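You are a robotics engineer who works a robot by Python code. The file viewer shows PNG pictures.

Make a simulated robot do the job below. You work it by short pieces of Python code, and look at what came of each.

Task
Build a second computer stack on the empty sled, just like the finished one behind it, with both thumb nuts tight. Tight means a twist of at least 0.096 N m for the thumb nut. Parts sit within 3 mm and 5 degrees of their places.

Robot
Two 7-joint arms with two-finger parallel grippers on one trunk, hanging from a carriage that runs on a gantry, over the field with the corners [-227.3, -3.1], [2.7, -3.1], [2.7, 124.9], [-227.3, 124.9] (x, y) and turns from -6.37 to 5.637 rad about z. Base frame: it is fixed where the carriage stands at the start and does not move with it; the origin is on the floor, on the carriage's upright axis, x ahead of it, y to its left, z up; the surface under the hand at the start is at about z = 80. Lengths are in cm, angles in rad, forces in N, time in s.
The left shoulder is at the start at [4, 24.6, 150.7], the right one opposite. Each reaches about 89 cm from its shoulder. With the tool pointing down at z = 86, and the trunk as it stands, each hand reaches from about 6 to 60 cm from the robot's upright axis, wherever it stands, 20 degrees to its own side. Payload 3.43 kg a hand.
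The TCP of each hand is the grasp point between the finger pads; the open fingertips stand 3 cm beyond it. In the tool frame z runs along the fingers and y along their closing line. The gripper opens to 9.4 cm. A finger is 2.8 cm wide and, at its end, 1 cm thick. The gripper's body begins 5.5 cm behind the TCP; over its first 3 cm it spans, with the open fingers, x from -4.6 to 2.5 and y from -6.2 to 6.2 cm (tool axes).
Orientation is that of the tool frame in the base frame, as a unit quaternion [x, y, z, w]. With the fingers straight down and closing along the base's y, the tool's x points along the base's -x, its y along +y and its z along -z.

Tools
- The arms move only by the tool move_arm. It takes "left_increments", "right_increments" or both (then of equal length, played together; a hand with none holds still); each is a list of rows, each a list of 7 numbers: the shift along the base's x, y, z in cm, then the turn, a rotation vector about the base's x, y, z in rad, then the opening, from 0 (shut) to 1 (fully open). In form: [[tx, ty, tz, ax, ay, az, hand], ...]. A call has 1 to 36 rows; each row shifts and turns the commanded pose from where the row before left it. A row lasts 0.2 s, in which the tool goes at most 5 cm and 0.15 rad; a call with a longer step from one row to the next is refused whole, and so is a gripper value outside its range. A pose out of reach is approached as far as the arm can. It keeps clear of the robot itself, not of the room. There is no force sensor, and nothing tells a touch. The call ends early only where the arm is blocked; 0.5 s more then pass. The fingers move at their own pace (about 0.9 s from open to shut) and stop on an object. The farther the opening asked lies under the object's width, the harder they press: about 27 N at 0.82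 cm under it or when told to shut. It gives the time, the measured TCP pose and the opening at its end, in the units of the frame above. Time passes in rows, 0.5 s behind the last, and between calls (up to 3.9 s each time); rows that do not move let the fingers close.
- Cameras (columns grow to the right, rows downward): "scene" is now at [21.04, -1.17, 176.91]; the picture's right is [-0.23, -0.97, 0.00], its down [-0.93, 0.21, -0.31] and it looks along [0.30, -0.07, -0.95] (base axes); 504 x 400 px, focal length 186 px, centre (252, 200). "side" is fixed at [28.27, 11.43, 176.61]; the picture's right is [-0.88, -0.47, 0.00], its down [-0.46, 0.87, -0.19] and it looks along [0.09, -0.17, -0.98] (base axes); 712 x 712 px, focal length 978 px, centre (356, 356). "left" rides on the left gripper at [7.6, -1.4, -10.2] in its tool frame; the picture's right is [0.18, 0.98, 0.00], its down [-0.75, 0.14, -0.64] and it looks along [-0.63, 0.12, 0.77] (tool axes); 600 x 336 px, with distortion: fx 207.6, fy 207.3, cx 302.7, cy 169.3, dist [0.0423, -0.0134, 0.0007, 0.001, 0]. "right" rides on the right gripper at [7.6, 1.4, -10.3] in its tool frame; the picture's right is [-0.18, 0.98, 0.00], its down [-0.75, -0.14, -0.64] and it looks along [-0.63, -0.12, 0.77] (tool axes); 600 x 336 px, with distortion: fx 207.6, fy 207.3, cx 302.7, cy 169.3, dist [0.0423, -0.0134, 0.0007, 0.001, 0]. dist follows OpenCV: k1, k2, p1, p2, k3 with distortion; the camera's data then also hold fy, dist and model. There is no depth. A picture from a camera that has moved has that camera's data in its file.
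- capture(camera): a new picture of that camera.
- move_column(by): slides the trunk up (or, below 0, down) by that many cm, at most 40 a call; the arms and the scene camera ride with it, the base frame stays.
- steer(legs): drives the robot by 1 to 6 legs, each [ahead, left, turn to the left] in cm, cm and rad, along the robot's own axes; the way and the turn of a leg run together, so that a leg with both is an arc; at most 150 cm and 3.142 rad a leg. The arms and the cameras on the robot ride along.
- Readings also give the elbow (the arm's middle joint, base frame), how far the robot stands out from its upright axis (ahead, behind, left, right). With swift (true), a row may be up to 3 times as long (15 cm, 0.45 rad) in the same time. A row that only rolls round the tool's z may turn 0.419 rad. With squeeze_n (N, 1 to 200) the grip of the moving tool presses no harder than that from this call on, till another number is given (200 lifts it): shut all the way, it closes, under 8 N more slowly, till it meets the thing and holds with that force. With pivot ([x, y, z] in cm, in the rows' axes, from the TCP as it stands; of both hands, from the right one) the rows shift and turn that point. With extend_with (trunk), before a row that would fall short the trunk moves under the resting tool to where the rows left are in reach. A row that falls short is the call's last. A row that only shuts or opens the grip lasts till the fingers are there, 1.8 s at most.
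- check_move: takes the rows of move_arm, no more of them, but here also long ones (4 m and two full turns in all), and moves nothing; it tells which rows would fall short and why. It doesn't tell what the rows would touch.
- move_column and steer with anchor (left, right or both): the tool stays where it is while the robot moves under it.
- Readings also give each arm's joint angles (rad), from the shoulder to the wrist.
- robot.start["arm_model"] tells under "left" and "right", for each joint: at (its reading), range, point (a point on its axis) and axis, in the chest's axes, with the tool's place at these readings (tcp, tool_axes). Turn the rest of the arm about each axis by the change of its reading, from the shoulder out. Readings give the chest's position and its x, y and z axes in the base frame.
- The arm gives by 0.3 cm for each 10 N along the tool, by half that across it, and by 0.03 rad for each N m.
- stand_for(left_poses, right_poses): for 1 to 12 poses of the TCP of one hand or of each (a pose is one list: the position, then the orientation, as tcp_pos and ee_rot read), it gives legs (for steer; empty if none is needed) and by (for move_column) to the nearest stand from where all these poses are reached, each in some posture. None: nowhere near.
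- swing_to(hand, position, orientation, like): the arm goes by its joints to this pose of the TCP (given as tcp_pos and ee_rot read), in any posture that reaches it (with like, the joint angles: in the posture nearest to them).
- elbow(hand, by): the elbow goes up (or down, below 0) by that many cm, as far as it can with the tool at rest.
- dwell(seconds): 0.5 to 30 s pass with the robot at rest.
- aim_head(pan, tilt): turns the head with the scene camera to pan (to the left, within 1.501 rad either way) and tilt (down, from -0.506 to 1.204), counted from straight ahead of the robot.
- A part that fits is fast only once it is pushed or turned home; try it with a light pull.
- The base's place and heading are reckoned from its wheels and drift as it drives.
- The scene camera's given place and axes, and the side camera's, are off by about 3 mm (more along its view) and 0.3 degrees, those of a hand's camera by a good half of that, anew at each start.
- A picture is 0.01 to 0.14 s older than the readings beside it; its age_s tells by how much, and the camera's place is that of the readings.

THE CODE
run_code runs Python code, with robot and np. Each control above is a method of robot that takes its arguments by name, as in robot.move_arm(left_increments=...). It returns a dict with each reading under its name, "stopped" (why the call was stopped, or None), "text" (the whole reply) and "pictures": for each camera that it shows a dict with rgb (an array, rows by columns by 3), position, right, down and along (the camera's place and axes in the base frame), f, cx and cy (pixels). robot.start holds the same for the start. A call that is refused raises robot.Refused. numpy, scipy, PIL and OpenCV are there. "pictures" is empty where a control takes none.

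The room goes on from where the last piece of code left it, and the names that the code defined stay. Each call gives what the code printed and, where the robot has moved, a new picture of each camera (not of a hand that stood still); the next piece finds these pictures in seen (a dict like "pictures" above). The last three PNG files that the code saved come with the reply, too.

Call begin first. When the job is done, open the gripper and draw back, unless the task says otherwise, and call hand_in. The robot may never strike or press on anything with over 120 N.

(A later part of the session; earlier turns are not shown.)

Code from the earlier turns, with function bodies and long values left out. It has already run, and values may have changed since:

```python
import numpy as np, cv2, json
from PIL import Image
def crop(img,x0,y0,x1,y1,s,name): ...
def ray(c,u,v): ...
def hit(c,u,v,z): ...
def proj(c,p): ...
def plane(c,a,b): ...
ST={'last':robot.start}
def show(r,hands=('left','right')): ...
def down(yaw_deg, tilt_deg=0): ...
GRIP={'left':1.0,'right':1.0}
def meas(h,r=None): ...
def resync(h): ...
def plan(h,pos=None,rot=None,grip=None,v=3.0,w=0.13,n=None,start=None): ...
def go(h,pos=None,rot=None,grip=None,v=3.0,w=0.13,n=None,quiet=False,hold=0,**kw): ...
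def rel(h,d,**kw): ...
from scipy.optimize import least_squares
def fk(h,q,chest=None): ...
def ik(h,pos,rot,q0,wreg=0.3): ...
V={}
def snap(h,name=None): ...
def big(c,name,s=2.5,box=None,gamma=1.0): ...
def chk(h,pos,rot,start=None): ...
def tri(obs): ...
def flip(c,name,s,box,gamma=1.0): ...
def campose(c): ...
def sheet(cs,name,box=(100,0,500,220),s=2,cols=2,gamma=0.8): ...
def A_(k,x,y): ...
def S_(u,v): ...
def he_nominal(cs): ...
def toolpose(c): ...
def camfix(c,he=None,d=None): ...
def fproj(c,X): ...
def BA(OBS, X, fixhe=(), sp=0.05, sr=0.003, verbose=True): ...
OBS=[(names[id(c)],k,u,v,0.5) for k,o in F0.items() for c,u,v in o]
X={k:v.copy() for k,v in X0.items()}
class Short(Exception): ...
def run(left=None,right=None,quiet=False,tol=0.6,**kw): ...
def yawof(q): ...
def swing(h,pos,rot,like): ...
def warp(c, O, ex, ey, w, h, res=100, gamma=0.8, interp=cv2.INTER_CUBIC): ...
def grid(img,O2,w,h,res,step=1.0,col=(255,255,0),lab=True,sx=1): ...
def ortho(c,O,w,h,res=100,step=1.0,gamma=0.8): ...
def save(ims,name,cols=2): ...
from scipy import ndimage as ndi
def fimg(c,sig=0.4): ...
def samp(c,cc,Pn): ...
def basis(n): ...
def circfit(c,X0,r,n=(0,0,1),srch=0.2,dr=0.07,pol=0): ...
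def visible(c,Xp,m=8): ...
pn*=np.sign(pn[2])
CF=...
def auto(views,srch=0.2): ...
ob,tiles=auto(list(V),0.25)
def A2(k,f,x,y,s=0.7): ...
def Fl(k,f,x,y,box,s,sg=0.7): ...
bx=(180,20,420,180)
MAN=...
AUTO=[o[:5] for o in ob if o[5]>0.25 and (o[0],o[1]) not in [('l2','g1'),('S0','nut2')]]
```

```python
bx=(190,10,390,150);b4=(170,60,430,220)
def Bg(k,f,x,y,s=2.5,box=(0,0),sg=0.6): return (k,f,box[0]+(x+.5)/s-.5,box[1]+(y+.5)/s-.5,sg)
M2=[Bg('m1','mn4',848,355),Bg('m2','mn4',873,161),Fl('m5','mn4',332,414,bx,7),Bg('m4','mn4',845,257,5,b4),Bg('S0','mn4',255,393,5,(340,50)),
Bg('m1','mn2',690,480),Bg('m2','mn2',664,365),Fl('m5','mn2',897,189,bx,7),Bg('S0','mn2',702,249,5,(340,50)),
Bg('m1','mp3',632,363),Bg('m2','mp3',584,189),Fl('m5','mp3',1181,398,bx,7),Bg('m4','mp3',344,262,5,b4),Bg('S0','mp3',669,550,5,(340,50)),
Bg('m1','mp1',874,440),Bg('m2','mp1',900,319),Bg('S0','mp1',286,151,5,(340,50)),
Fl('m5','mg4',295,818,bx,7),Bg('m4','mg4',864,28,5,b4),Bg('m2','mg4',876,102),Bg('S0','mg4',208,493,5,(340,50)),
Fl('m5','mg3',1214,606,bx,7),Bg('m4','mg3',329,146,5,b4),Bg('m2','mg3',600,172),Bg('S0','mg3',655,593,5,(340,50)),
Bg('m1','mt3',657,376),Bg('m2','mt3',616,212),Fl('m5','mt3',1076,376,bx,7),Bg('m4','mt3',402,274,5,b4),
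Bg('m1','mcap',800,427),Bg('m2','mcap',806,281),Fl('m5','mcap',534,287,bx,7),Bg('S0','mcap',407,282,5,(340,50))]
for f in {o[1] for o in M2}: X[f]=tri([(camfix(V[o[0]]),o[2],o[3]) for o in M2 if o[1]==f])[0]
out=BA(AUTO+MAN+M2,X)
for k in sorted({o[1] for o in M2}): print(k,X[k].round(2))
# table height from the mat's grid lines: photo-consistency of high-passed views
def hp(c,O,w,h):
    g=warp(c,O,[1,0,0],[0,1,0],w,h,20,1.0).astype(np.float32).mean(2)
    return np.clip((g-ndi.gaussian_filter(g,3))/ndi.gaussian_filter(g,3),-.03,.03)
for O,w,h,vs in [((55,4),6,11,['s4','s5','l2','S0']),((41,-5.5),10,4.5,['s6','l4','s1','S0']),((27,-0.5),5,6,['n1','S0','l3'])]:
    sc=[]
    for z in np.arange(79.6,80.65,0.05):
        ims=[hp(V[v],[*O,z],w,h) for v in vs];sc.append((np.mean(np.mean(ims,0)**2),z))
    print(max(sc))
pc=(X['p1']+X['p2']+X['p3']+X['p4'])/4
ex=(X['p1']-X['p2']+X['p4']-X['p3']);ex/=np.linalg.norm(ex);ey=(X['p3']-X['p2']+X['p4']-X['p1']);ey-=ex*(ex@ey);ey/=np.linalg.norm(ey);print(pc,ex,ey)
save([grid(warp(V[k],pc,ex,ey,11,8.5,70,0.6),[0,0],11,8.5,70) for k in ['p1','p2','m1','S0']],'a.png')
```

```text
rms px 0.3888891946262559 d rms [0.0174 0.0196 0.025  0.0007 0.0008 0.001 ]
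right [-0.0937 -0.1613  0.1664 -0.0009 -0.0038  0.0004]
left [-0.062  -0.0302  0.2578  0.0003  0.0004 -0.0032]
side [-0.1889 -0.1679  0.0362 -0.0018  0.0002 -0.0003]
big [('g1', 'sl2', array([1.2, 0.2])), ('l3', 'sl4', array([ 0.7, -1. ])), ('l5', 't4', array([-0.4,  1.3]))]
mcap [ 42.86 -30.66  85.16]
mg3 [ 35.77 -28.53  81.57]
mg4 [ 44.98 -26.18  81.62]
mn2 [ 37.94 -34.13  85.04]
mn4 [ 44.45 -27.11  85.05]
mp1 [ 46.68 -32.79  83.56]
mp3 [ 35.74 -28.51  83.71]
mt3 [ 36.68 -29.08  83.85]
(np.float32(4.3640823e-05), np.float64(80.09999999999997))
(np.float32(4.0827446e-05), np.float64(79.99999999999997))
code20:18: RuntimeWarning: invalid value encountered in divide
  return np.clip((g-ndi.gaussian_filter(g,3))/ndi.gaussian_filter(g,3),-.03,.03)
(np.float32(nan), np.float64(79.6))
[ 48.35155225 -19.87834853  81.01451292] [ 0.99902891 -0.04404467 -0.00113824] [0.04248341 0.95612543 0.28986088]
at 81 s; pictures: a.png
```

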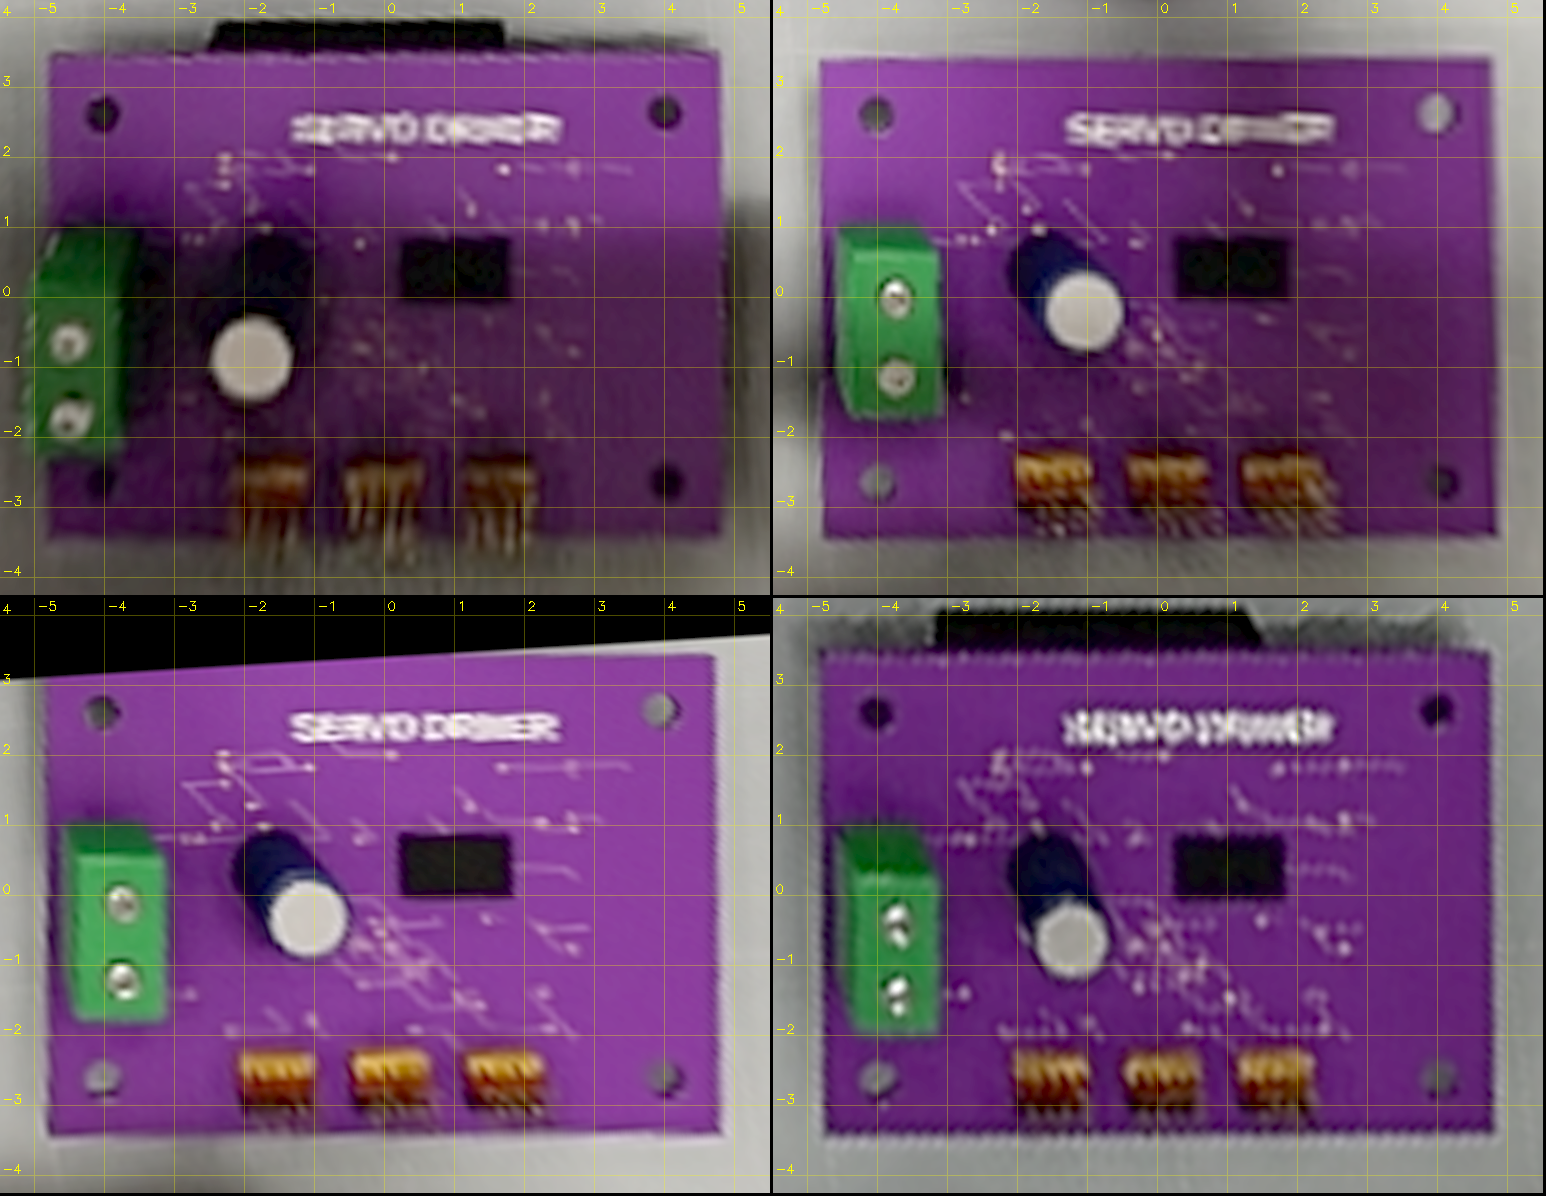

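```python
go('left',[40.2,11,88],down(271.5,50))
go('right',[40.2,-8,95],down(90))
go('right',[40.2,1,89.5],down(90),grip=0.3,hold=4)
c1=snap('left');r1=snap('right')
rel('right',[0,0,0],grip=0.0,n=1)
c2=snap('left');r2=snap('right')
def vplane(c,O,w,h,res=100,gamma=0.6,ex=(1,0,0),step=1.0):
    ex=np.array(ex,float);return grid(warp(c,O,ex,[0,0,1],w,h,res,gamma),[np.array(O)@ex,O[2]],w,h,res,step)
save([vplane(c1,[40.2,2.0,88],8,7),vplane(c2,[40.2,2.0,88],8,7)],'a.png')
sheet([r1,r2],'b.png',(200,70,400,230),4,gamma=0.6)
```

```text
left t=81.3 cmd=[40.2 11.  88. ] err=[-0.06  0.25 -0.16] rerr=[-0.005  0.002 -0.005] w=9.39 el=[22.91, 44.02, 125.88] j=[0.641, 0.469, -1.508, 1.098, -0.466, 0.309, 0.372] chz=150.71
right t=84.4 cmd=[40.2 -8.  95. ] err=[-0.05  0.07  0.08] rerr=[ 0.003 -0.003  0.001] w=9.4 el=[7.38, -17.16, 116.93] j=[0.014, -0.007, -0.089, 1.564, -0.902, -1.578, -0.579] chz=150.71
right t=86.0 cmd=[40.2  1.  89.5] err=[-0.16  0.03  0.07] rerr=[-0.004 -0.001 -0.003] w=2.85 el=[12.44, -17.93, 117.82] j=[0.162, 0.054, -0.501, 1.293, -0.656, -1.37, -0.433] chz=150.71
right t=86.8 cmd=[40.2  1.  89.5] err=[-0.16  0.03  0.06] rerr=[-0.004 -0.001 -0.003] w=0.0 el=[12.44, -17.93, 117.82] j=[0.162, 0.054, -0.501, 1.293, -0.656, -1.37, -0.433] chz=150.71
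at 87 s; pictures: scene, right, left, side, a.png, b.png
```

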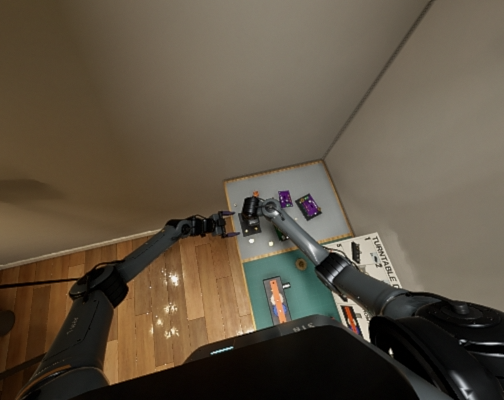

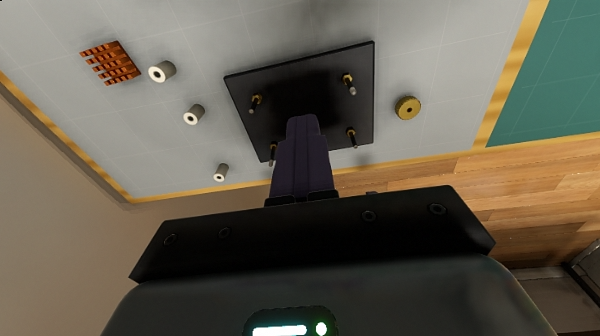

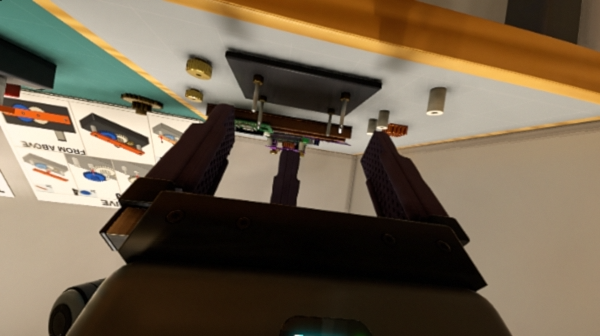

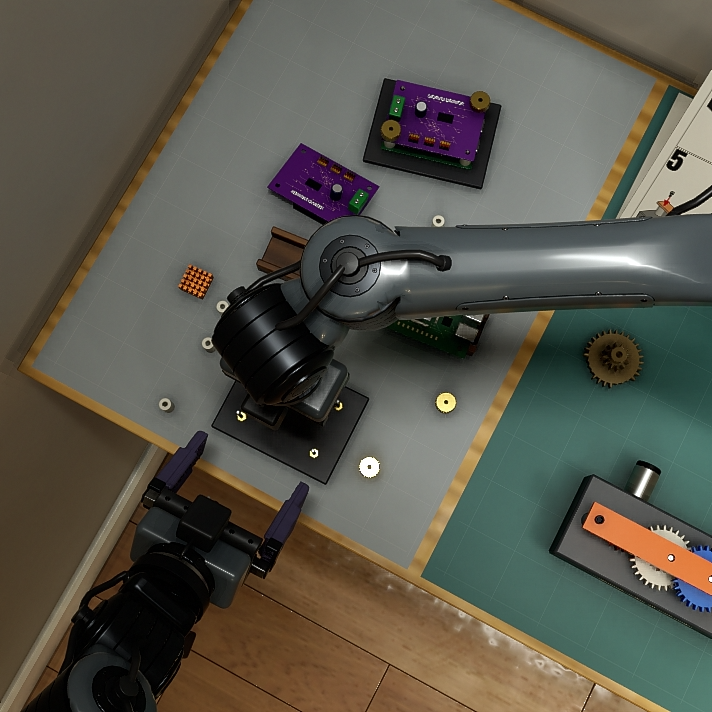

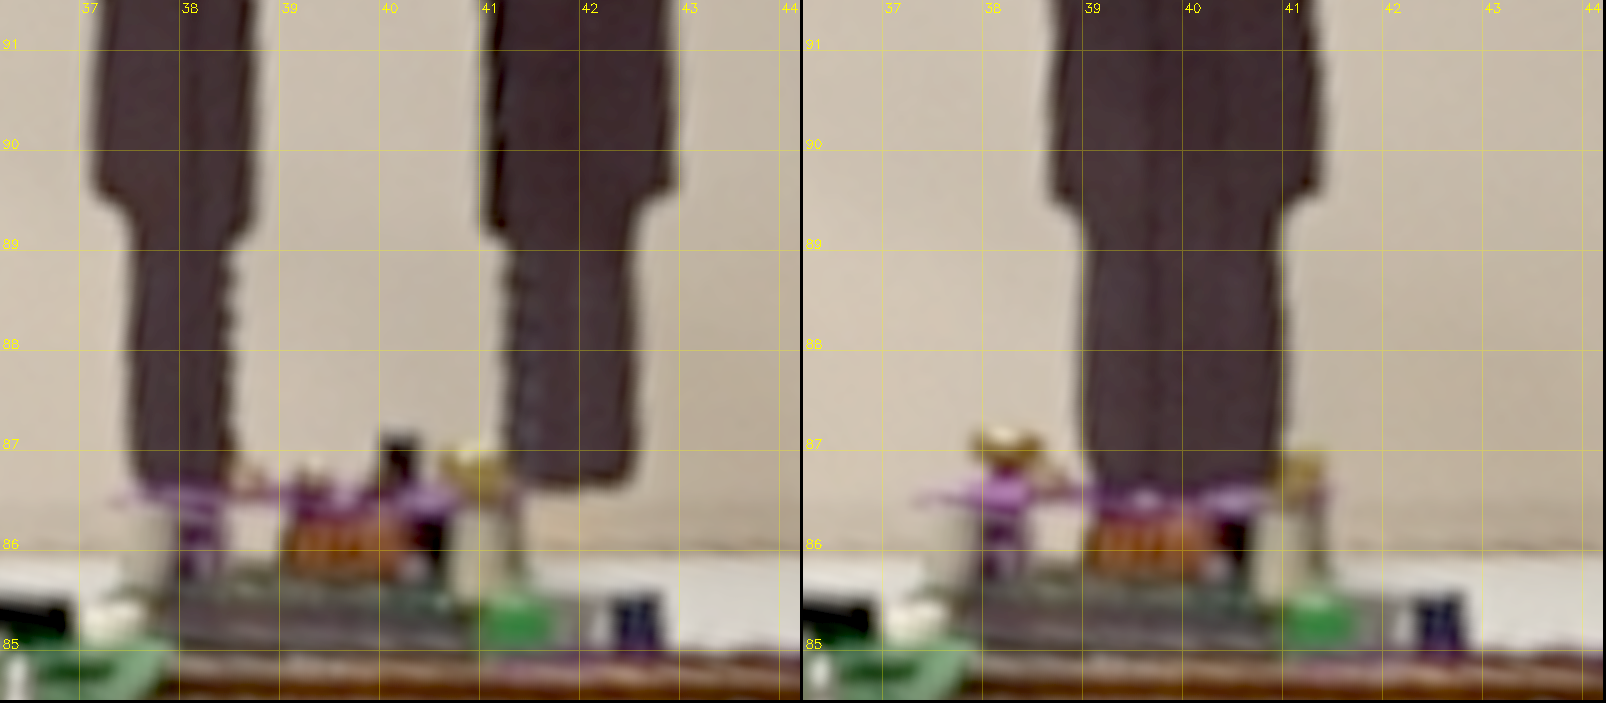

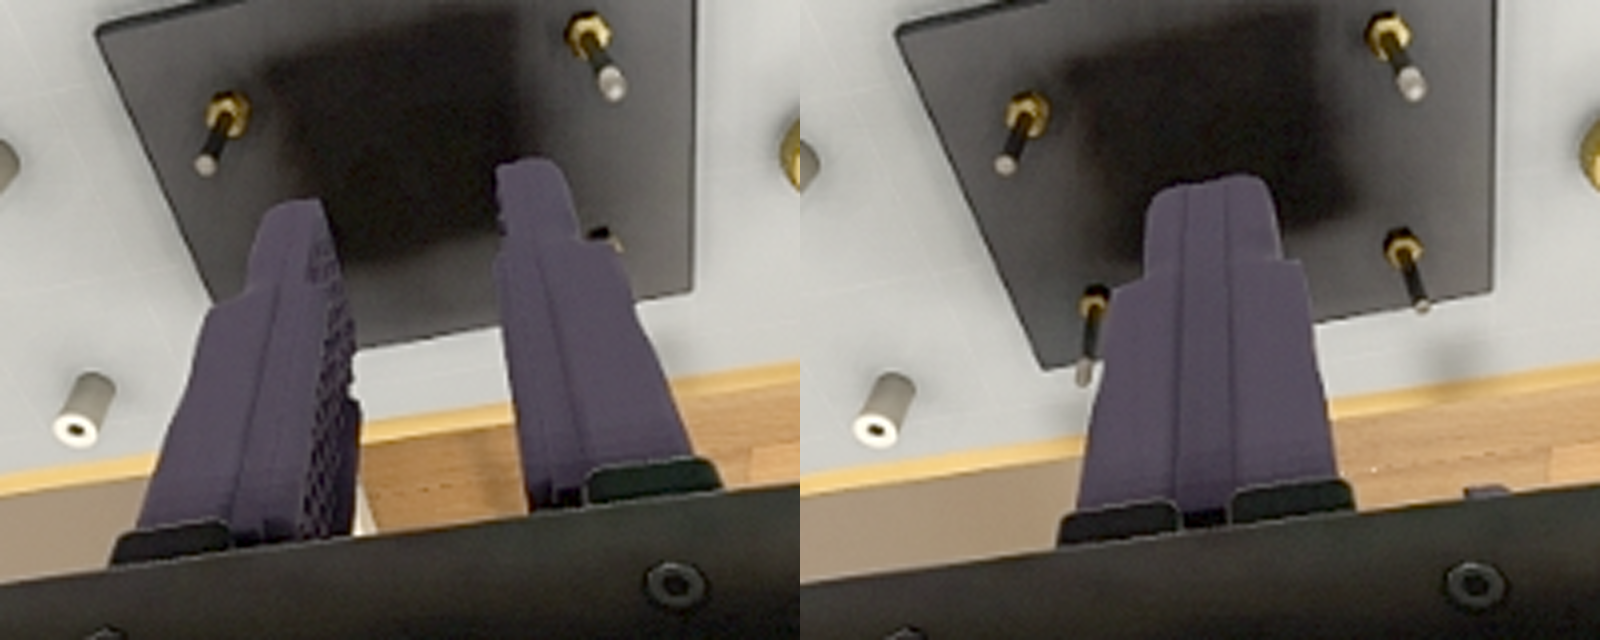

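```python
def settle(h,n=2,**kw): return run(**{h:[[0,0,0,0,0,0,GRIP[h]]]*n},quiet=True,**kw)
GC=(X['g1']+X['g3'])/2;gy=5.35;print(GC)
go('right',[38,-6,93],down(45),grip=0.88)
go('right',[GC[0],GC[1],90],down(gy))
go('right',[GC[0],GC[1],86.5],down(gy),v=1.5);c=snap('right','g5')
for k in ['g1','g3','g4','g2']:
    Xf,uv,sc=circfit(c,X[k]*[1,1,0]+[0,0,82.26],0.26);print(k,(Xf-X[k]).round(3),sc)
print(c['tp'][0],c['tp'][1].as_rotvec(),yawof(c['tp'][1]))
save([ortho(c,[32.5,-13.1,82.26],12,11,80)],'a.png',1)
```

```text
[ 32.47795277 -13.13632668  82.24418108]
right t=88.6 cmd=[38. -6. 93.] err=[ 0.04 -0.04  0.06] rerr=[-0.003  0.001 -0.006] w=8.26 el=[4.79, -18.06, 116.67] j=[-0.066, 0.038, -0.257, 1.602, -0.428, -1.527, -0.093] chz=150.71
right t=90.2 cmd=[ 32.48 -13.14  90.  ] err=[ 0.05 -0.1   0.1 ] rerr=[ 0.002 -0.004 -0.001] w=8.26 el=[-2.21, -19.03, 117.24] j=[-0.278, 0.061, -0.129, 1.712, -0.162, -1.422, 0.209] chz=150.71
right t=91.2 cmd=[ 32.48 -13.14  86.5 ] err=[ 0.04 -0.13  0.11] rerr=[-0.002 -0.002  0.001] w=8.26 el=[-1.29, -19.61, 117.07] j=[-0.246, 0.075, -0.154, 1.587, -0.145, -1.326, 0.215] chz=150.71
g1 [-0.115  0.     0.046] 0.6386397676352638
g3 [-0.03  -0.015 -0.014] 0.7919873800428022
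g4 [-0.135 -0.025  0.006] 0.6207179609959216
g2 [-0.24   0.225 -0.147] 0.21869399980554982
[ 32.50000408 -13.17124987  86.53809469] [-1.46502486e-01  3.13586365e+00 -1.20763881e-04] 5.349654966381476
at 91 s; pictures: scene, right, side, a.png
```

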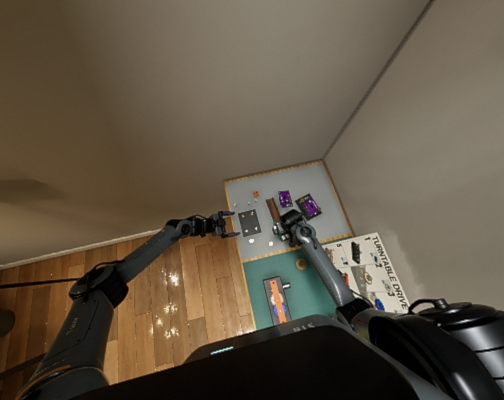

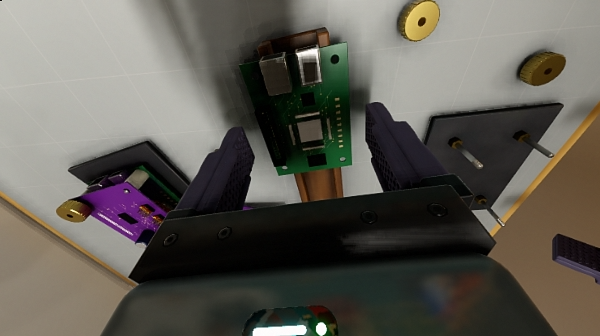

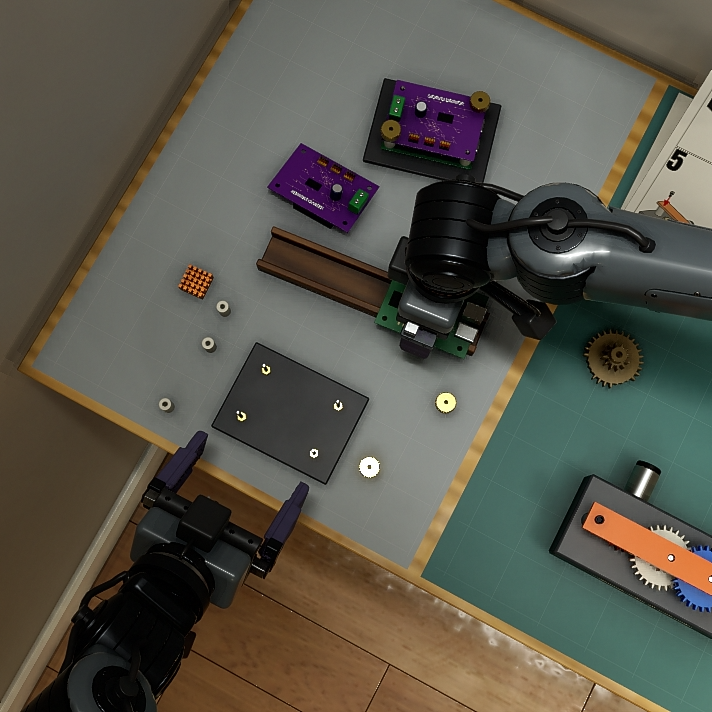

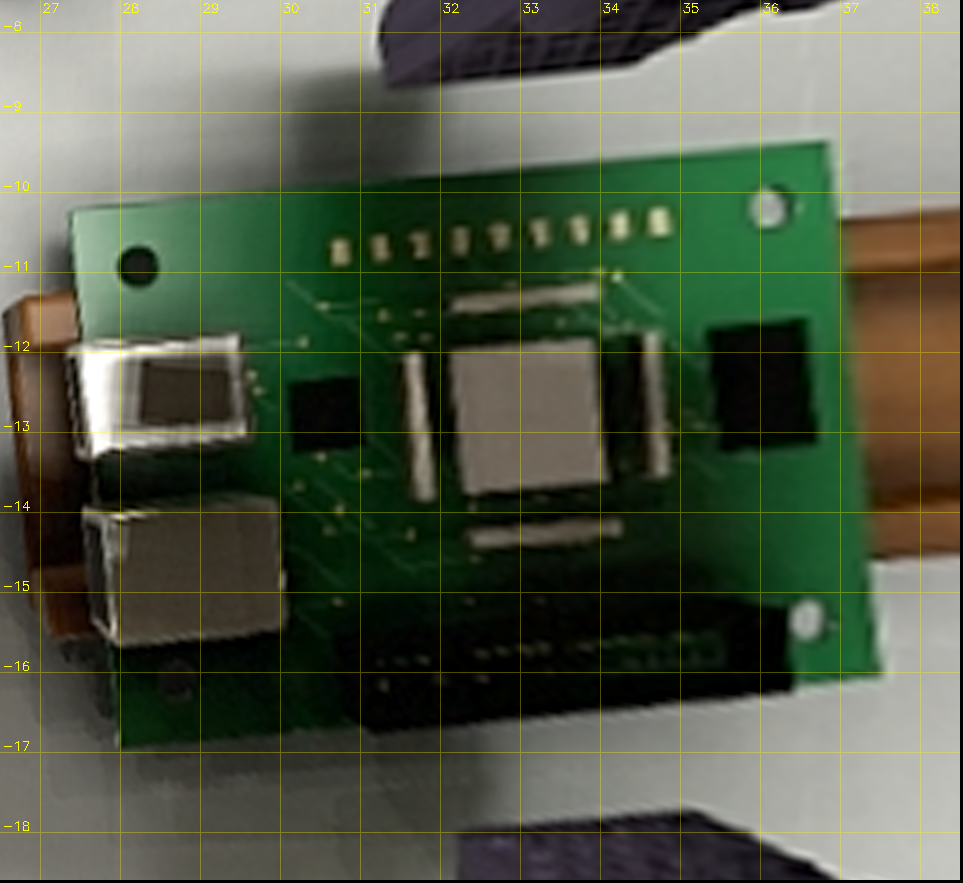

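```python
go('right',[GC[0],GC[1]+0.03,84.68],down(gy),v=0.7);c0=snap('right','g6')
go('right',grip=0.77,n=1)
go('right',grip=0.0,n=1,squeeze_n=20);settle('right',2);c1=snap('right','g7')
rel('right',[0,0,0.6],v=0.3)
rel('right',[0,0,3.4],v=1.0);c2=snap('right','g8')
sheet([c0,c1,c2],'a.png',(200,10,400,210),3,cols=3)
```

```text
right t=92.2 cmd=[ 32.48 -13.11  84.68] err=[0.01 0.11 0.13] rerr=[-0.002 -0.002  0.001] w=8.26 el=[-0.42, -19.85, 117.4] j=[-0.225, 0.079, -0.166, 1.518, -0.134, -1.276, 0.215] chz=150.71
right t=92.7 cmd=[ 32.48 -13.11  84.68] err=[-0.01  0.08  0.2 ] rerr=[-0.002 -0.002  0.001] w=7.27 el=[-0.51, -19.51, 117.17] j=[-0.227, 0.079, -0.168, 1.52, -0.134, -1.276, 0.216] chz=150.71
right t=93.5 cmd=[ 32.48 -13.11  84.68] err=[0.04 0.06 0.2 ] rerr=[-0.002 -0.002  0.001] w=6.71 el=[-0.51, -19.51, 117.17] j=[-0.227, 0.079, -0.168, 1.518, -0.134, -1.276, 0.216] chz=150.71
right t=94.8 cmd=[ 32.48 -13.11  85.28] err=[ 0.05 -0.02  0.06] rerr=[-0.002 -0.002  0.001] w=6.71 el=[-0.75, -19.65, 117.19] j=[-0.232, 0.079, -0.162, 1.539, -0.138, -1.29, 0.215] chz=150.71
right t=96.5 cmd=[ 32.48 -13.11  88.68] err=[0.14 0.1  0.09] rerr=[ 0.004  0.002 -0.003] w=2.85 el=[-1.72, -19.02, 117.08] j=[-0.265, 0.061, -0.134, 1.662, -0.157, -1.391, 0.208] chz=150.71
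at 97 s; pictures: scene, right, side, a.png
```

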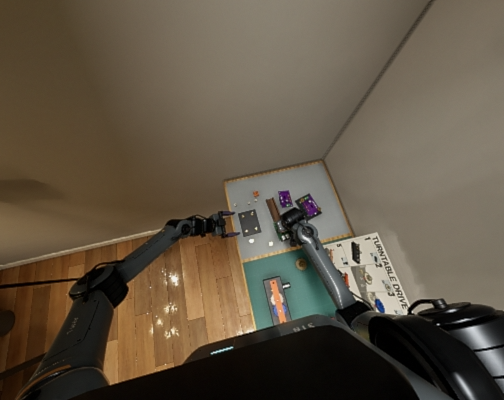

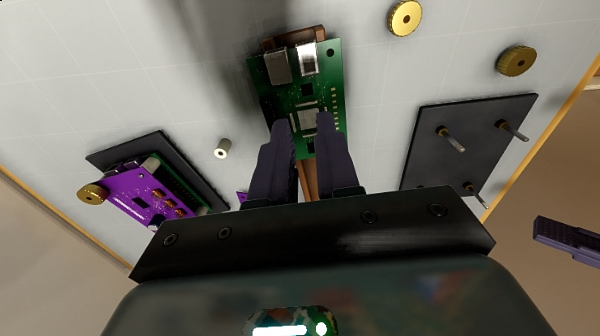

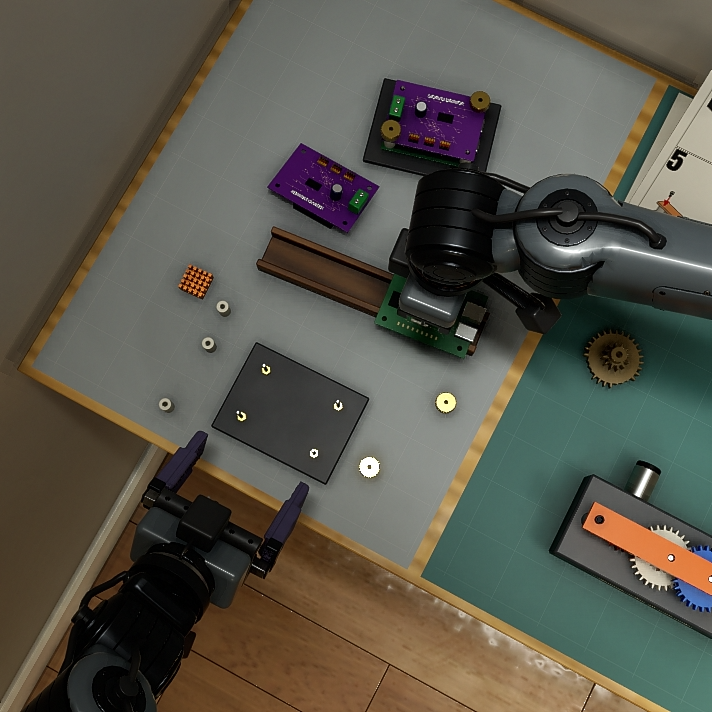

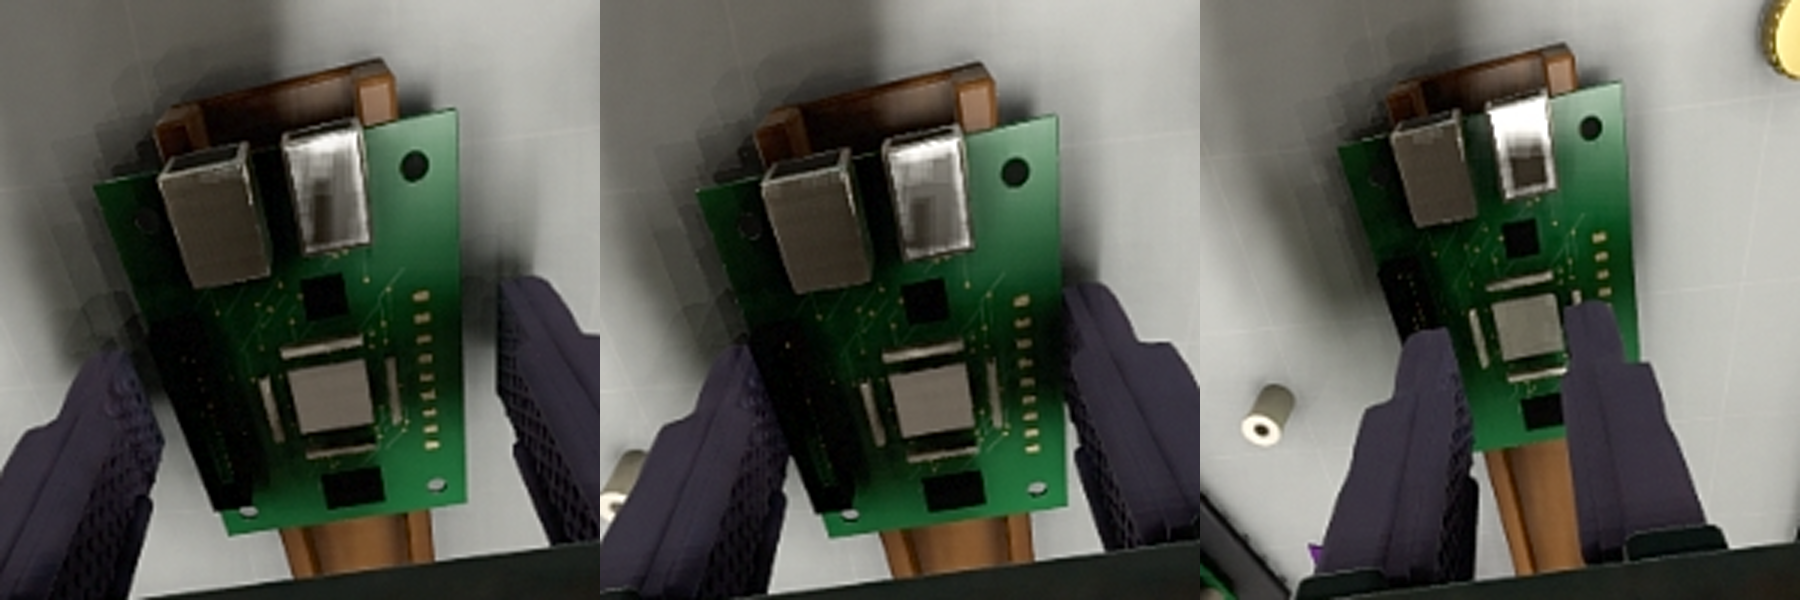

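```python
go('right',grip=0.88,n=1)
go('right',[GC[0],GC[1],89],down(gy));c=snap('right','g9');s=snap('side')
for cc in (V['g6'],V['g7'],V['g8'],c):
    print([(circfit(cc,X[k]*[1,1,0]+[0,0,82.26],0.26,srch=0.4)[0]-X[k]).round(2)[:2] for k in ['g1','g3','g4']],cc['tp'][0].round(2))
save([ortho(cc,[32.5,-13.1,82.26],11,8.5,70) for cc in (V['g6'],V['g7'],c,s)],'a.png')
```

```text
right t=98.6 cmd=[ 32.48 -13.11  88.68] err=[0.14 0.1  0.08] rerr=[ 0.004  0.002 -0.001] w=8.3 el=[-1.72, -19.02, 117.08] j=[-0.265, 0.061, -0.134, 1.662, -0.157, -1.391, 0.208] chz=150.71
right t=99.2 cmd=[ 32.48 -13.14  89.  ] err=[ 0.02 -0.05  0.14] rerr=[ 0.004  0.002 -0.001] w=8.3 el=[-2.3, -19.3, 117.35] j=[-0.267, 0.059, -0.131, 1.674, -0.159, -1.4, 0.208] chz=150.71
[array([-0.23,  0.11]), array([-0.12,  0.1 ]), array([-0.27,  0.06])] [ 32.51 -13.05  84.75]
[array([-0.04,  0.09]), array([0.02, 0.08]), array([-0.06,  0.05])] [ 32.52 -13.08  84.82]
[array([0.15, 0.05]), array([0.09, 0.  ]), array([ 0.05, -0.14])] [ 32.57 -13.12  88.74]
[array([-0.02,  0.05]), array([ 0.03, -0.01]), array([-0.05,  0.04])] [ 32.53 -13.14  89.06]
at 99 s; pictures: scene, right, side, a.png
```

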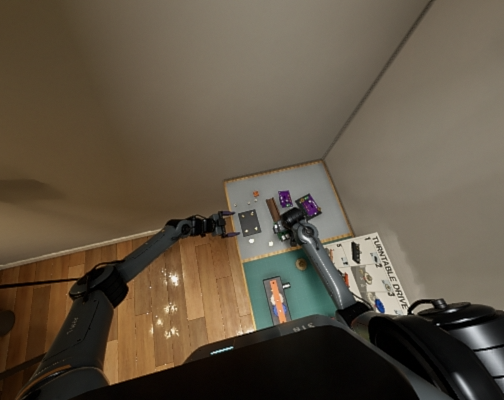

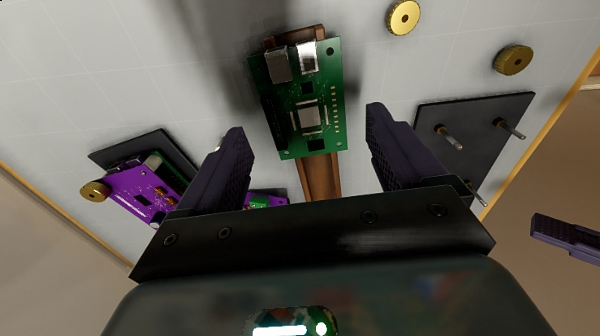

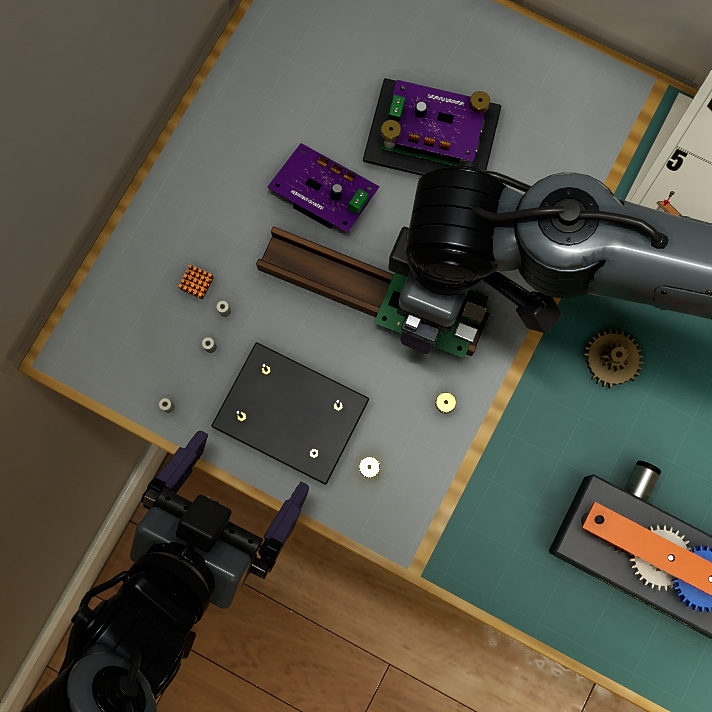

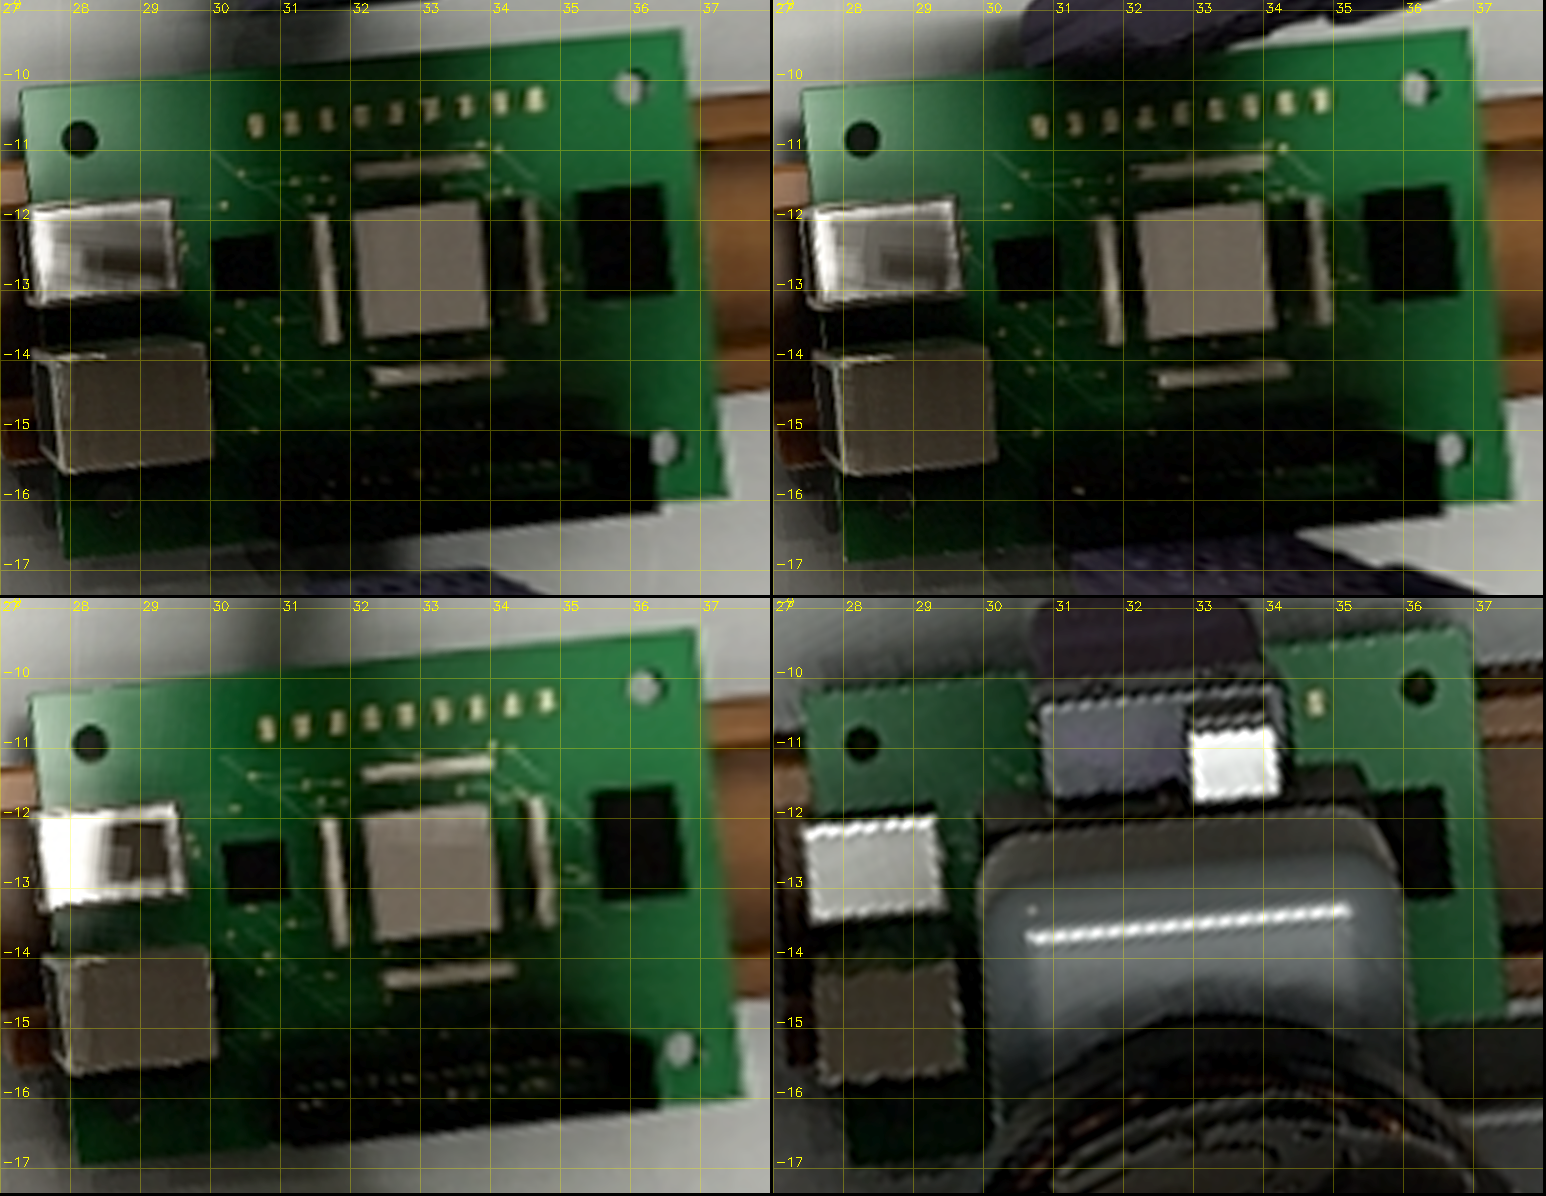

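```python
SL=dict(x=40.128,y=2.303,yaw=np.radians(1.33),L=12.7,W=9.5,zt=80.68,zb=80.05)
def sled_edges(S):
    c,s=np.cos(S['yaw']),np.sin(S['yaw']);ex=np.array([c,s,0]);ey=np.array([-s,c,0]);O=np.array([S['x'],S['y'],0])
    return [(O+ex*S['L']/2,ey,S['W']/2,ex),(O-ex*S['L']/2,ey,S['W']/2,-ex),(O+ey*S['W']/2,ex,S['L']/2,ey),(O-ey*S['W']/2,ex,S['L']/2,-ey)]
def edge_pts(cc,S,idx):
    E=sled_edges(S);out=[]
    for i,t in idx:
        m,d,h,n=E[i];near=(cc['position']-m)@n>0
        out.append(m+d*t*h+[0,0,S['zb'] if near else S['zt']])
    return np.array(out)
def find_edges(c,S,rng=3.0,N=16):
    cc=camfix(c);im=fimg(c);g=im.mean(2);H,W=g.shape;res=[]
    E=sled_edges(S)
    for i in range(4):
        if abs((cc['position']-E[i][0])@E[i][3])<1.0: continue
        for t in np.linspace(-.92,.92,N):
            p=edge_pts(cc,S,[(i,t)])[0]
            if (p-cc['position'])@cc['along']<2: continue
            uv=fproj(cc,np.array([p,p+E[i][1]*.2,p+E[i][3]*.2]));tg=uv[1]-uv[0];tg/=np.linalg.norm(tg);nr=np.array([-tg[1],tg[0]]);nr*=np.sign(nr@(uv[2]-uv[0]))
            if not(6<uv[0,0]<W-6 and 6<uv[0,1]<H-6): continue
            s=np.arange(-rng-2,rng+2.01,.25);pp=uv[0]+s[:,None,None]*nr+np.arange(-2,2.1,1)[None,:,None]*tg
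            pr=np.stack([ndi.map_coordinates(im[...,k],[pp[...,1],pp[...,0]],order=1).mean(1) for k in range(3)],1);pg=pr.mean(1)
            d=pg[4:]-pg[:-4];sd=s[2:-2];ok=abs(sd)<=rng;j=np.argmax(np.where(ok,d,-1))
            if d[j]<0.05 or j<6 or j>len(d)-7: continue
            o=pr[min(j+2+8,len(s)-1)];ii=pr[max(j+2-5,0)]
            if np.ptp(o)>0.25*o.mean()+0.01 or ii.mean()>0.6*o.mean() or (ii[2]-ii[1])>0.25*ii.mean()+.01 or ii[1]-ii[0]>0.25*ii.mean()+.01: continue
            w=np.clip(d[j-5:j+6]-0.4*d[j],0,None);sj=(w*sd[j-5:j+6]).sum()/w.sum()
            res.append((i,t,uv[0]+sj*nr,nr))
    return res
def edge_res(cc,S,ed):
    if not ed: return np.zeros(0)
    uv=fproj(cc,edge_pts(cc,S,[(e[0],e[1]) for e in ed]))
    return ((uv-np.array([e[2] for e in ed]))*np.array([e[3] for e in ed])).sum(1)
cal=['s1','s2','s3','s4','s5','s6','g1','g3','n1','l1','l2','l3','l4','l5','l6','S0']
for it in range(2):
    ED={v:find_edges(V[v],SL) for v in cal};CC={v:camfix(V[v]) for v in cal};ks=list(SL)
    f=lambda x:np.concatenate([edge_res(CC[v],dict(zip(ks,x)),ED[v]) for v in cal])
    s=least_squares(f,[SL[k] for k in ks],loss='soft_l1',f_scale=.3);SL=dict(zip(ks,s.x))
    print({k:round(float(v),3) for k,v in SL.items()},np.degrees(SL['yaw']),np.median(abs(s.fun)))
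for v in cal:
    e=edge_res(CC[v],SL,ED[v]);print(v,[ (i,round(float(np.median([a for a,b in zip(e,ED[v]) if b[0]==i])),2)) for i in range(4) if any(b[0]==i for b in ED[v])])
```

```text
{'x': 40.138, 'y': 2.315, 'yaw': 0.023, 'L': 12.734, 'W': 9.548, 'zt': 80.743, 'zb': 80.207} 1.3041819187578034 0.154877166339978
{'x': 40.138, 'y': 2.315, 'yaw': 0.023, 'L': 12.734, 'W': 9.548, 'zt': 80.743, 'zb': 80.206} 1.3048732166564443 0.15342045060261417
s1 [(0, -0.17), (1, 0.11), (2, 0.27), (3, 0.04)]
s2 [(0, 0.16), (2, -0.18), (3, -0.02)]
s3 [(0, -0.17), (1, 0.03), (2, 0.04), (3, 0.03)]
s4 [(0, 0.04), (2, -0.05)]
s5 [(0, -0.08), (3, -0.39)]
s6 [(1, 0.23), (3, -0.22)]
g1 [(0, -0.17), (1, 0.49), (2, -0.37), (3, 0.75)]
g3 [(0, -0.21), (1, -0.03), (2, 0.05), (3, 0.42)]
n1 [(0, 0.0), (1, 0.19), (2, -0.02), (3, -0.22)]
l1 [(0, 0.1), (2, 0.04), (3, -0.07)]
l2 [(0, -0.1), (3, 0.07)]
l3 [(0, 0.26), (1, -0.46), (2, 0.39), (3, 0.04)]
l4 [(0, 0.09), (1, -0.26), (3, -0.2)]
l5 [(0, -0.07), (1, -0.2), (2, 0.09), (3, 0.19)]
l6 [(0, 0.45), (1, 0.34), (2, -2.49), (3, 0.06)]
S0 [(0, -0.02), (1, -0.29), (2, -0.11), (3, -0.14)]
at 99 s; pictures: none, as the robot has not moved
```

```python
CF['mn2']=(0.2,(0,0,1),1);CF['mn4']=(0.2,(0,0,1),1)
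STATIC=['sp1','sp2','sp3','sp4','nut1','nut2','mn2','mn4']
def loc(c,sled=True,verbose=True,sp=0.07,sr=0.0025):
    c.pop('d',None);obs=[]
    cc=camfix(c)
    for k in STATIC:
        if not visible(c,X[k]): continue
        d=cc['position']-X[k];dist=np.linalg.norm(d)
        if dist>32 or d[2]/dist<0.5: continue
        r,n,pol=CF[k];Xf,uv,sc=circfit(c,X[k],r,n,0.3,pol=pol)
        if sc>0.33: obs.append((k,uv))
    for it in range(2):
        ed=find_edges(c,SL) if sled else []
        def f(d):
            cc=camfix(c,d=d);res=[d/np.array([sp]*3+[sr]*3),edge_res(cc,SL,ed)/0.6]
            for k,uv in obs: res.append((fproj(cc,X[k])[0]-uv)/0.3)
            return np.concatenate(res)
        s=least_squares(f,np.zeros(6),loss='soft_l1',f_scale=1.5,x_scale=[.05]*3+[.002]*3);c['d']=s.x
    tp,tq=camfix(c)['tool']
    if verbose: print('loc',c['hand'],[k for k,_ in obs],len(ed),'tcp',tp.round(3),'vs cmd',(tp-c['cmd'][0]).round(3),(tq*c['cmd'][1].inv()).as_rotvec().round(4),'res',np.sqrt(np.mean(s.fun[6:]**2)).round(2) if len(s.fun)>6 else None)
    return tp,tq
for k in ['g5','g6','g7','g8','g9']:
    loc(V[k]);print([(circfit(V[k],X[f]*[1,1,0]+[0,0,82.26],0.26,srch=0.4)[0]-X[f]).round(2)[:2] for f in ['g1','g3','g4']])
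```

```text
loc right ['nut1', 'nut2'] 39 tcp [ 32.53  -13.189  86.567] vs cmd [ 0.052 -0.053  0.067] [ 0.0022 -0.0017  0.001 ] res 0.76
[array([-0.07, -0.01]), array([ 0.  , -0.03]), array([-0.09, -0.03])]
loc right ['nut1'] 37 tcp [ 32.632 -13.101  84.773] vs cmd [0.154 0.006 0.093] [ 0.0014 -0.0035  0.0015] res 1.31
[array([-0.08,  0.04]), array([0.01, 0.04]), array([-0.12,  0.02])]
loc right ['nut1'] 41 tcp [ 32.569 -13.124  84.807] vs cmd [ 0.091 -0.018  0.127] [ 0.0001 -0.0031  0.0027] res 1.22
[array([0.01, 0.05]), array([0.06, 0.03]), array([-0.02,  0.02])]
loc right ['nut1', 'nut2'] 50 tcp [ 32.493 -13.182  88.742] vs cmd [ 0.016 -0.076  0.062] [ 0.005   0.003  -0.0013] res 0.41
[array([0.05, 0.01]), array([ 0.  , -0.05]), array([-0.05, -0.2 ])]
loc right ['nut1', 'nut2'] 37 tcp [ 32.529 -13.163  89.049] vs cmd [ 0.051 -0.026  0.049] [ 0.0045  0.003  -0.0002] res 0.62
[array([-0.04,  0.04]), array([ 0.02, -0.03]), array([-0.06,  0.03])]
at 99 s; pictures: none, as the robot has not moved
```

```python
def shift(c0,c1,box):
    x0,y0,x1,y1=box
    a=np.asarray(c0['rgb']).astype(np.float32).mean(2);b=np.asarray(c1['rgb']).astype(np.float32).mean(2)
    f=lambda g:(np.log(g+12)-ndi.gaussian_filter(np.log(g+12),4)).astype(np.float32)
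    Wm=np.array([[1,0,x0],[0,1,y0]],np.float32)
    try: cc,Wm=cv2.findTransformECC(f(a)[y0:y1,x0:x1],f(b),Wm,cv2.MOTION_TRANSLATION,(3,100,1e-5),None,1)
    except Exception as e: return None
    return np.round([Wm[0,2]-x0,Wm[1,2]-y0,cc],2)
go('right',[GC[0]-0.03,GC[1],85.5],down(gy),v=1.5)
go('right',[GC[0]-0.03,GC[1],84.28],down(gy),v=0.5);c0=snap('right','g10');loc(c0)
go('right',grip=0.77,n=1)
go('right',grip=0.0,n=1,squeeze_n=20);settle('right',2);c1=snap('right','g11');loc(c1)
bxs=[(290,95,345,170),(320,50,350,80)]
rel('right',[0,0,0.5],v=0.25);c2=snap('right');loc(c2);print([shift(c1,c2,b) for b in bxs])
ST['last']=robot.dwell(seconds=2);c3=snap('right');print([shift(c1,c3,b) for b in bxs],ST['last']['right_width'])
sheet([c0,c1,c3],'a.png',(200,10,400,210),3,cols=3)
```

```text
right t=100.1 cmd=[ 32.45 -13.14  85.5 ] err=[ 0.16 -0.05  0.  ] rerr=[ 0.004  0.004 -0.003] w=8.3 el=[-0.67, -19.4, 116.64] j=[-0.232, 0.072, -0.155, 1.543, -0.14, -1.302, 0.211] chz=150.71
right t=101.1 cmd=[ 32.45 -13.14  84.28] err=[ 0.07 -0.    0.16] rerr=[ 0.004  0.002 -0.001] w=8.3 el=[-0.22, -19.56, 117.11] j=[-0.22, 0.073, -0.162, 1.499, -0.134, -1.269, 0.211] chz=150.71
loc right ['nut1', 'nut2'] 38 tcp [ 32.561 -13.114  84.383] vs cmd [0.113 0.022 0.103] [ 0.0024  0.003  -0.0008] res 1.32
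right t=102.1 cmd=[ 32.45 -13.14  84.28] err=[ 0.08 -0.    0.16] rerr=[ 0.004  0.002 -0.001] w=7.18 el=[-0.22, -19.56, 117.11] j=[-0.218, 0.073, -0.162, 1.499, -0.134, -1.269, 0.211] chz=150.71
right t=103.3 cmd=[ 32.45 -13.14  84.28] err=[ 0.08 -0.01  0.15] rerr=[ 0.004  0.002 -0.001] w=6.74 el=[-0.22, -19.56, 117.11] j=[-0.218, 0.075, -0.164, 1.499, -0.134, -1.269, 0.211] chz=150.71
loc right ['nut1', 'nut2'] 41 tcp [ 32.577 -13.11   84.377] vs cmd [0.129 0.026 0.097] [ 0.0021  0.0024 -0.0015] res 1.41
right t=104.5 cmd=[ 32.45 -13.14  84.78] err=[ 0.07 -0.04  0.06] rerr=[ 0.004  0.002 -0.001] w=6.74 el=[-0.45, -19.63, 117.01] j=[-0.225, 0.073, -0.161, 1.517, -0.136, -1.281, 0.211] chz=150.71
loc right ['nut1', 'nut2'] 41 tcp [ 32.553 -13.137  84.804] vs cmd [ 0.105 -0.001  0.024] [ 0.0031  0.0031 -0.0005] res 1.33
[array([-0.01,  0.  ,  0.99]), array([-0.02, -0.07,  0.98])]
[array([0.  , 0.02, 0.99]), array([-0.  , -0.05,  0.98])] 6.74
at 107 s; pictures: scene, right, side, a.png
```

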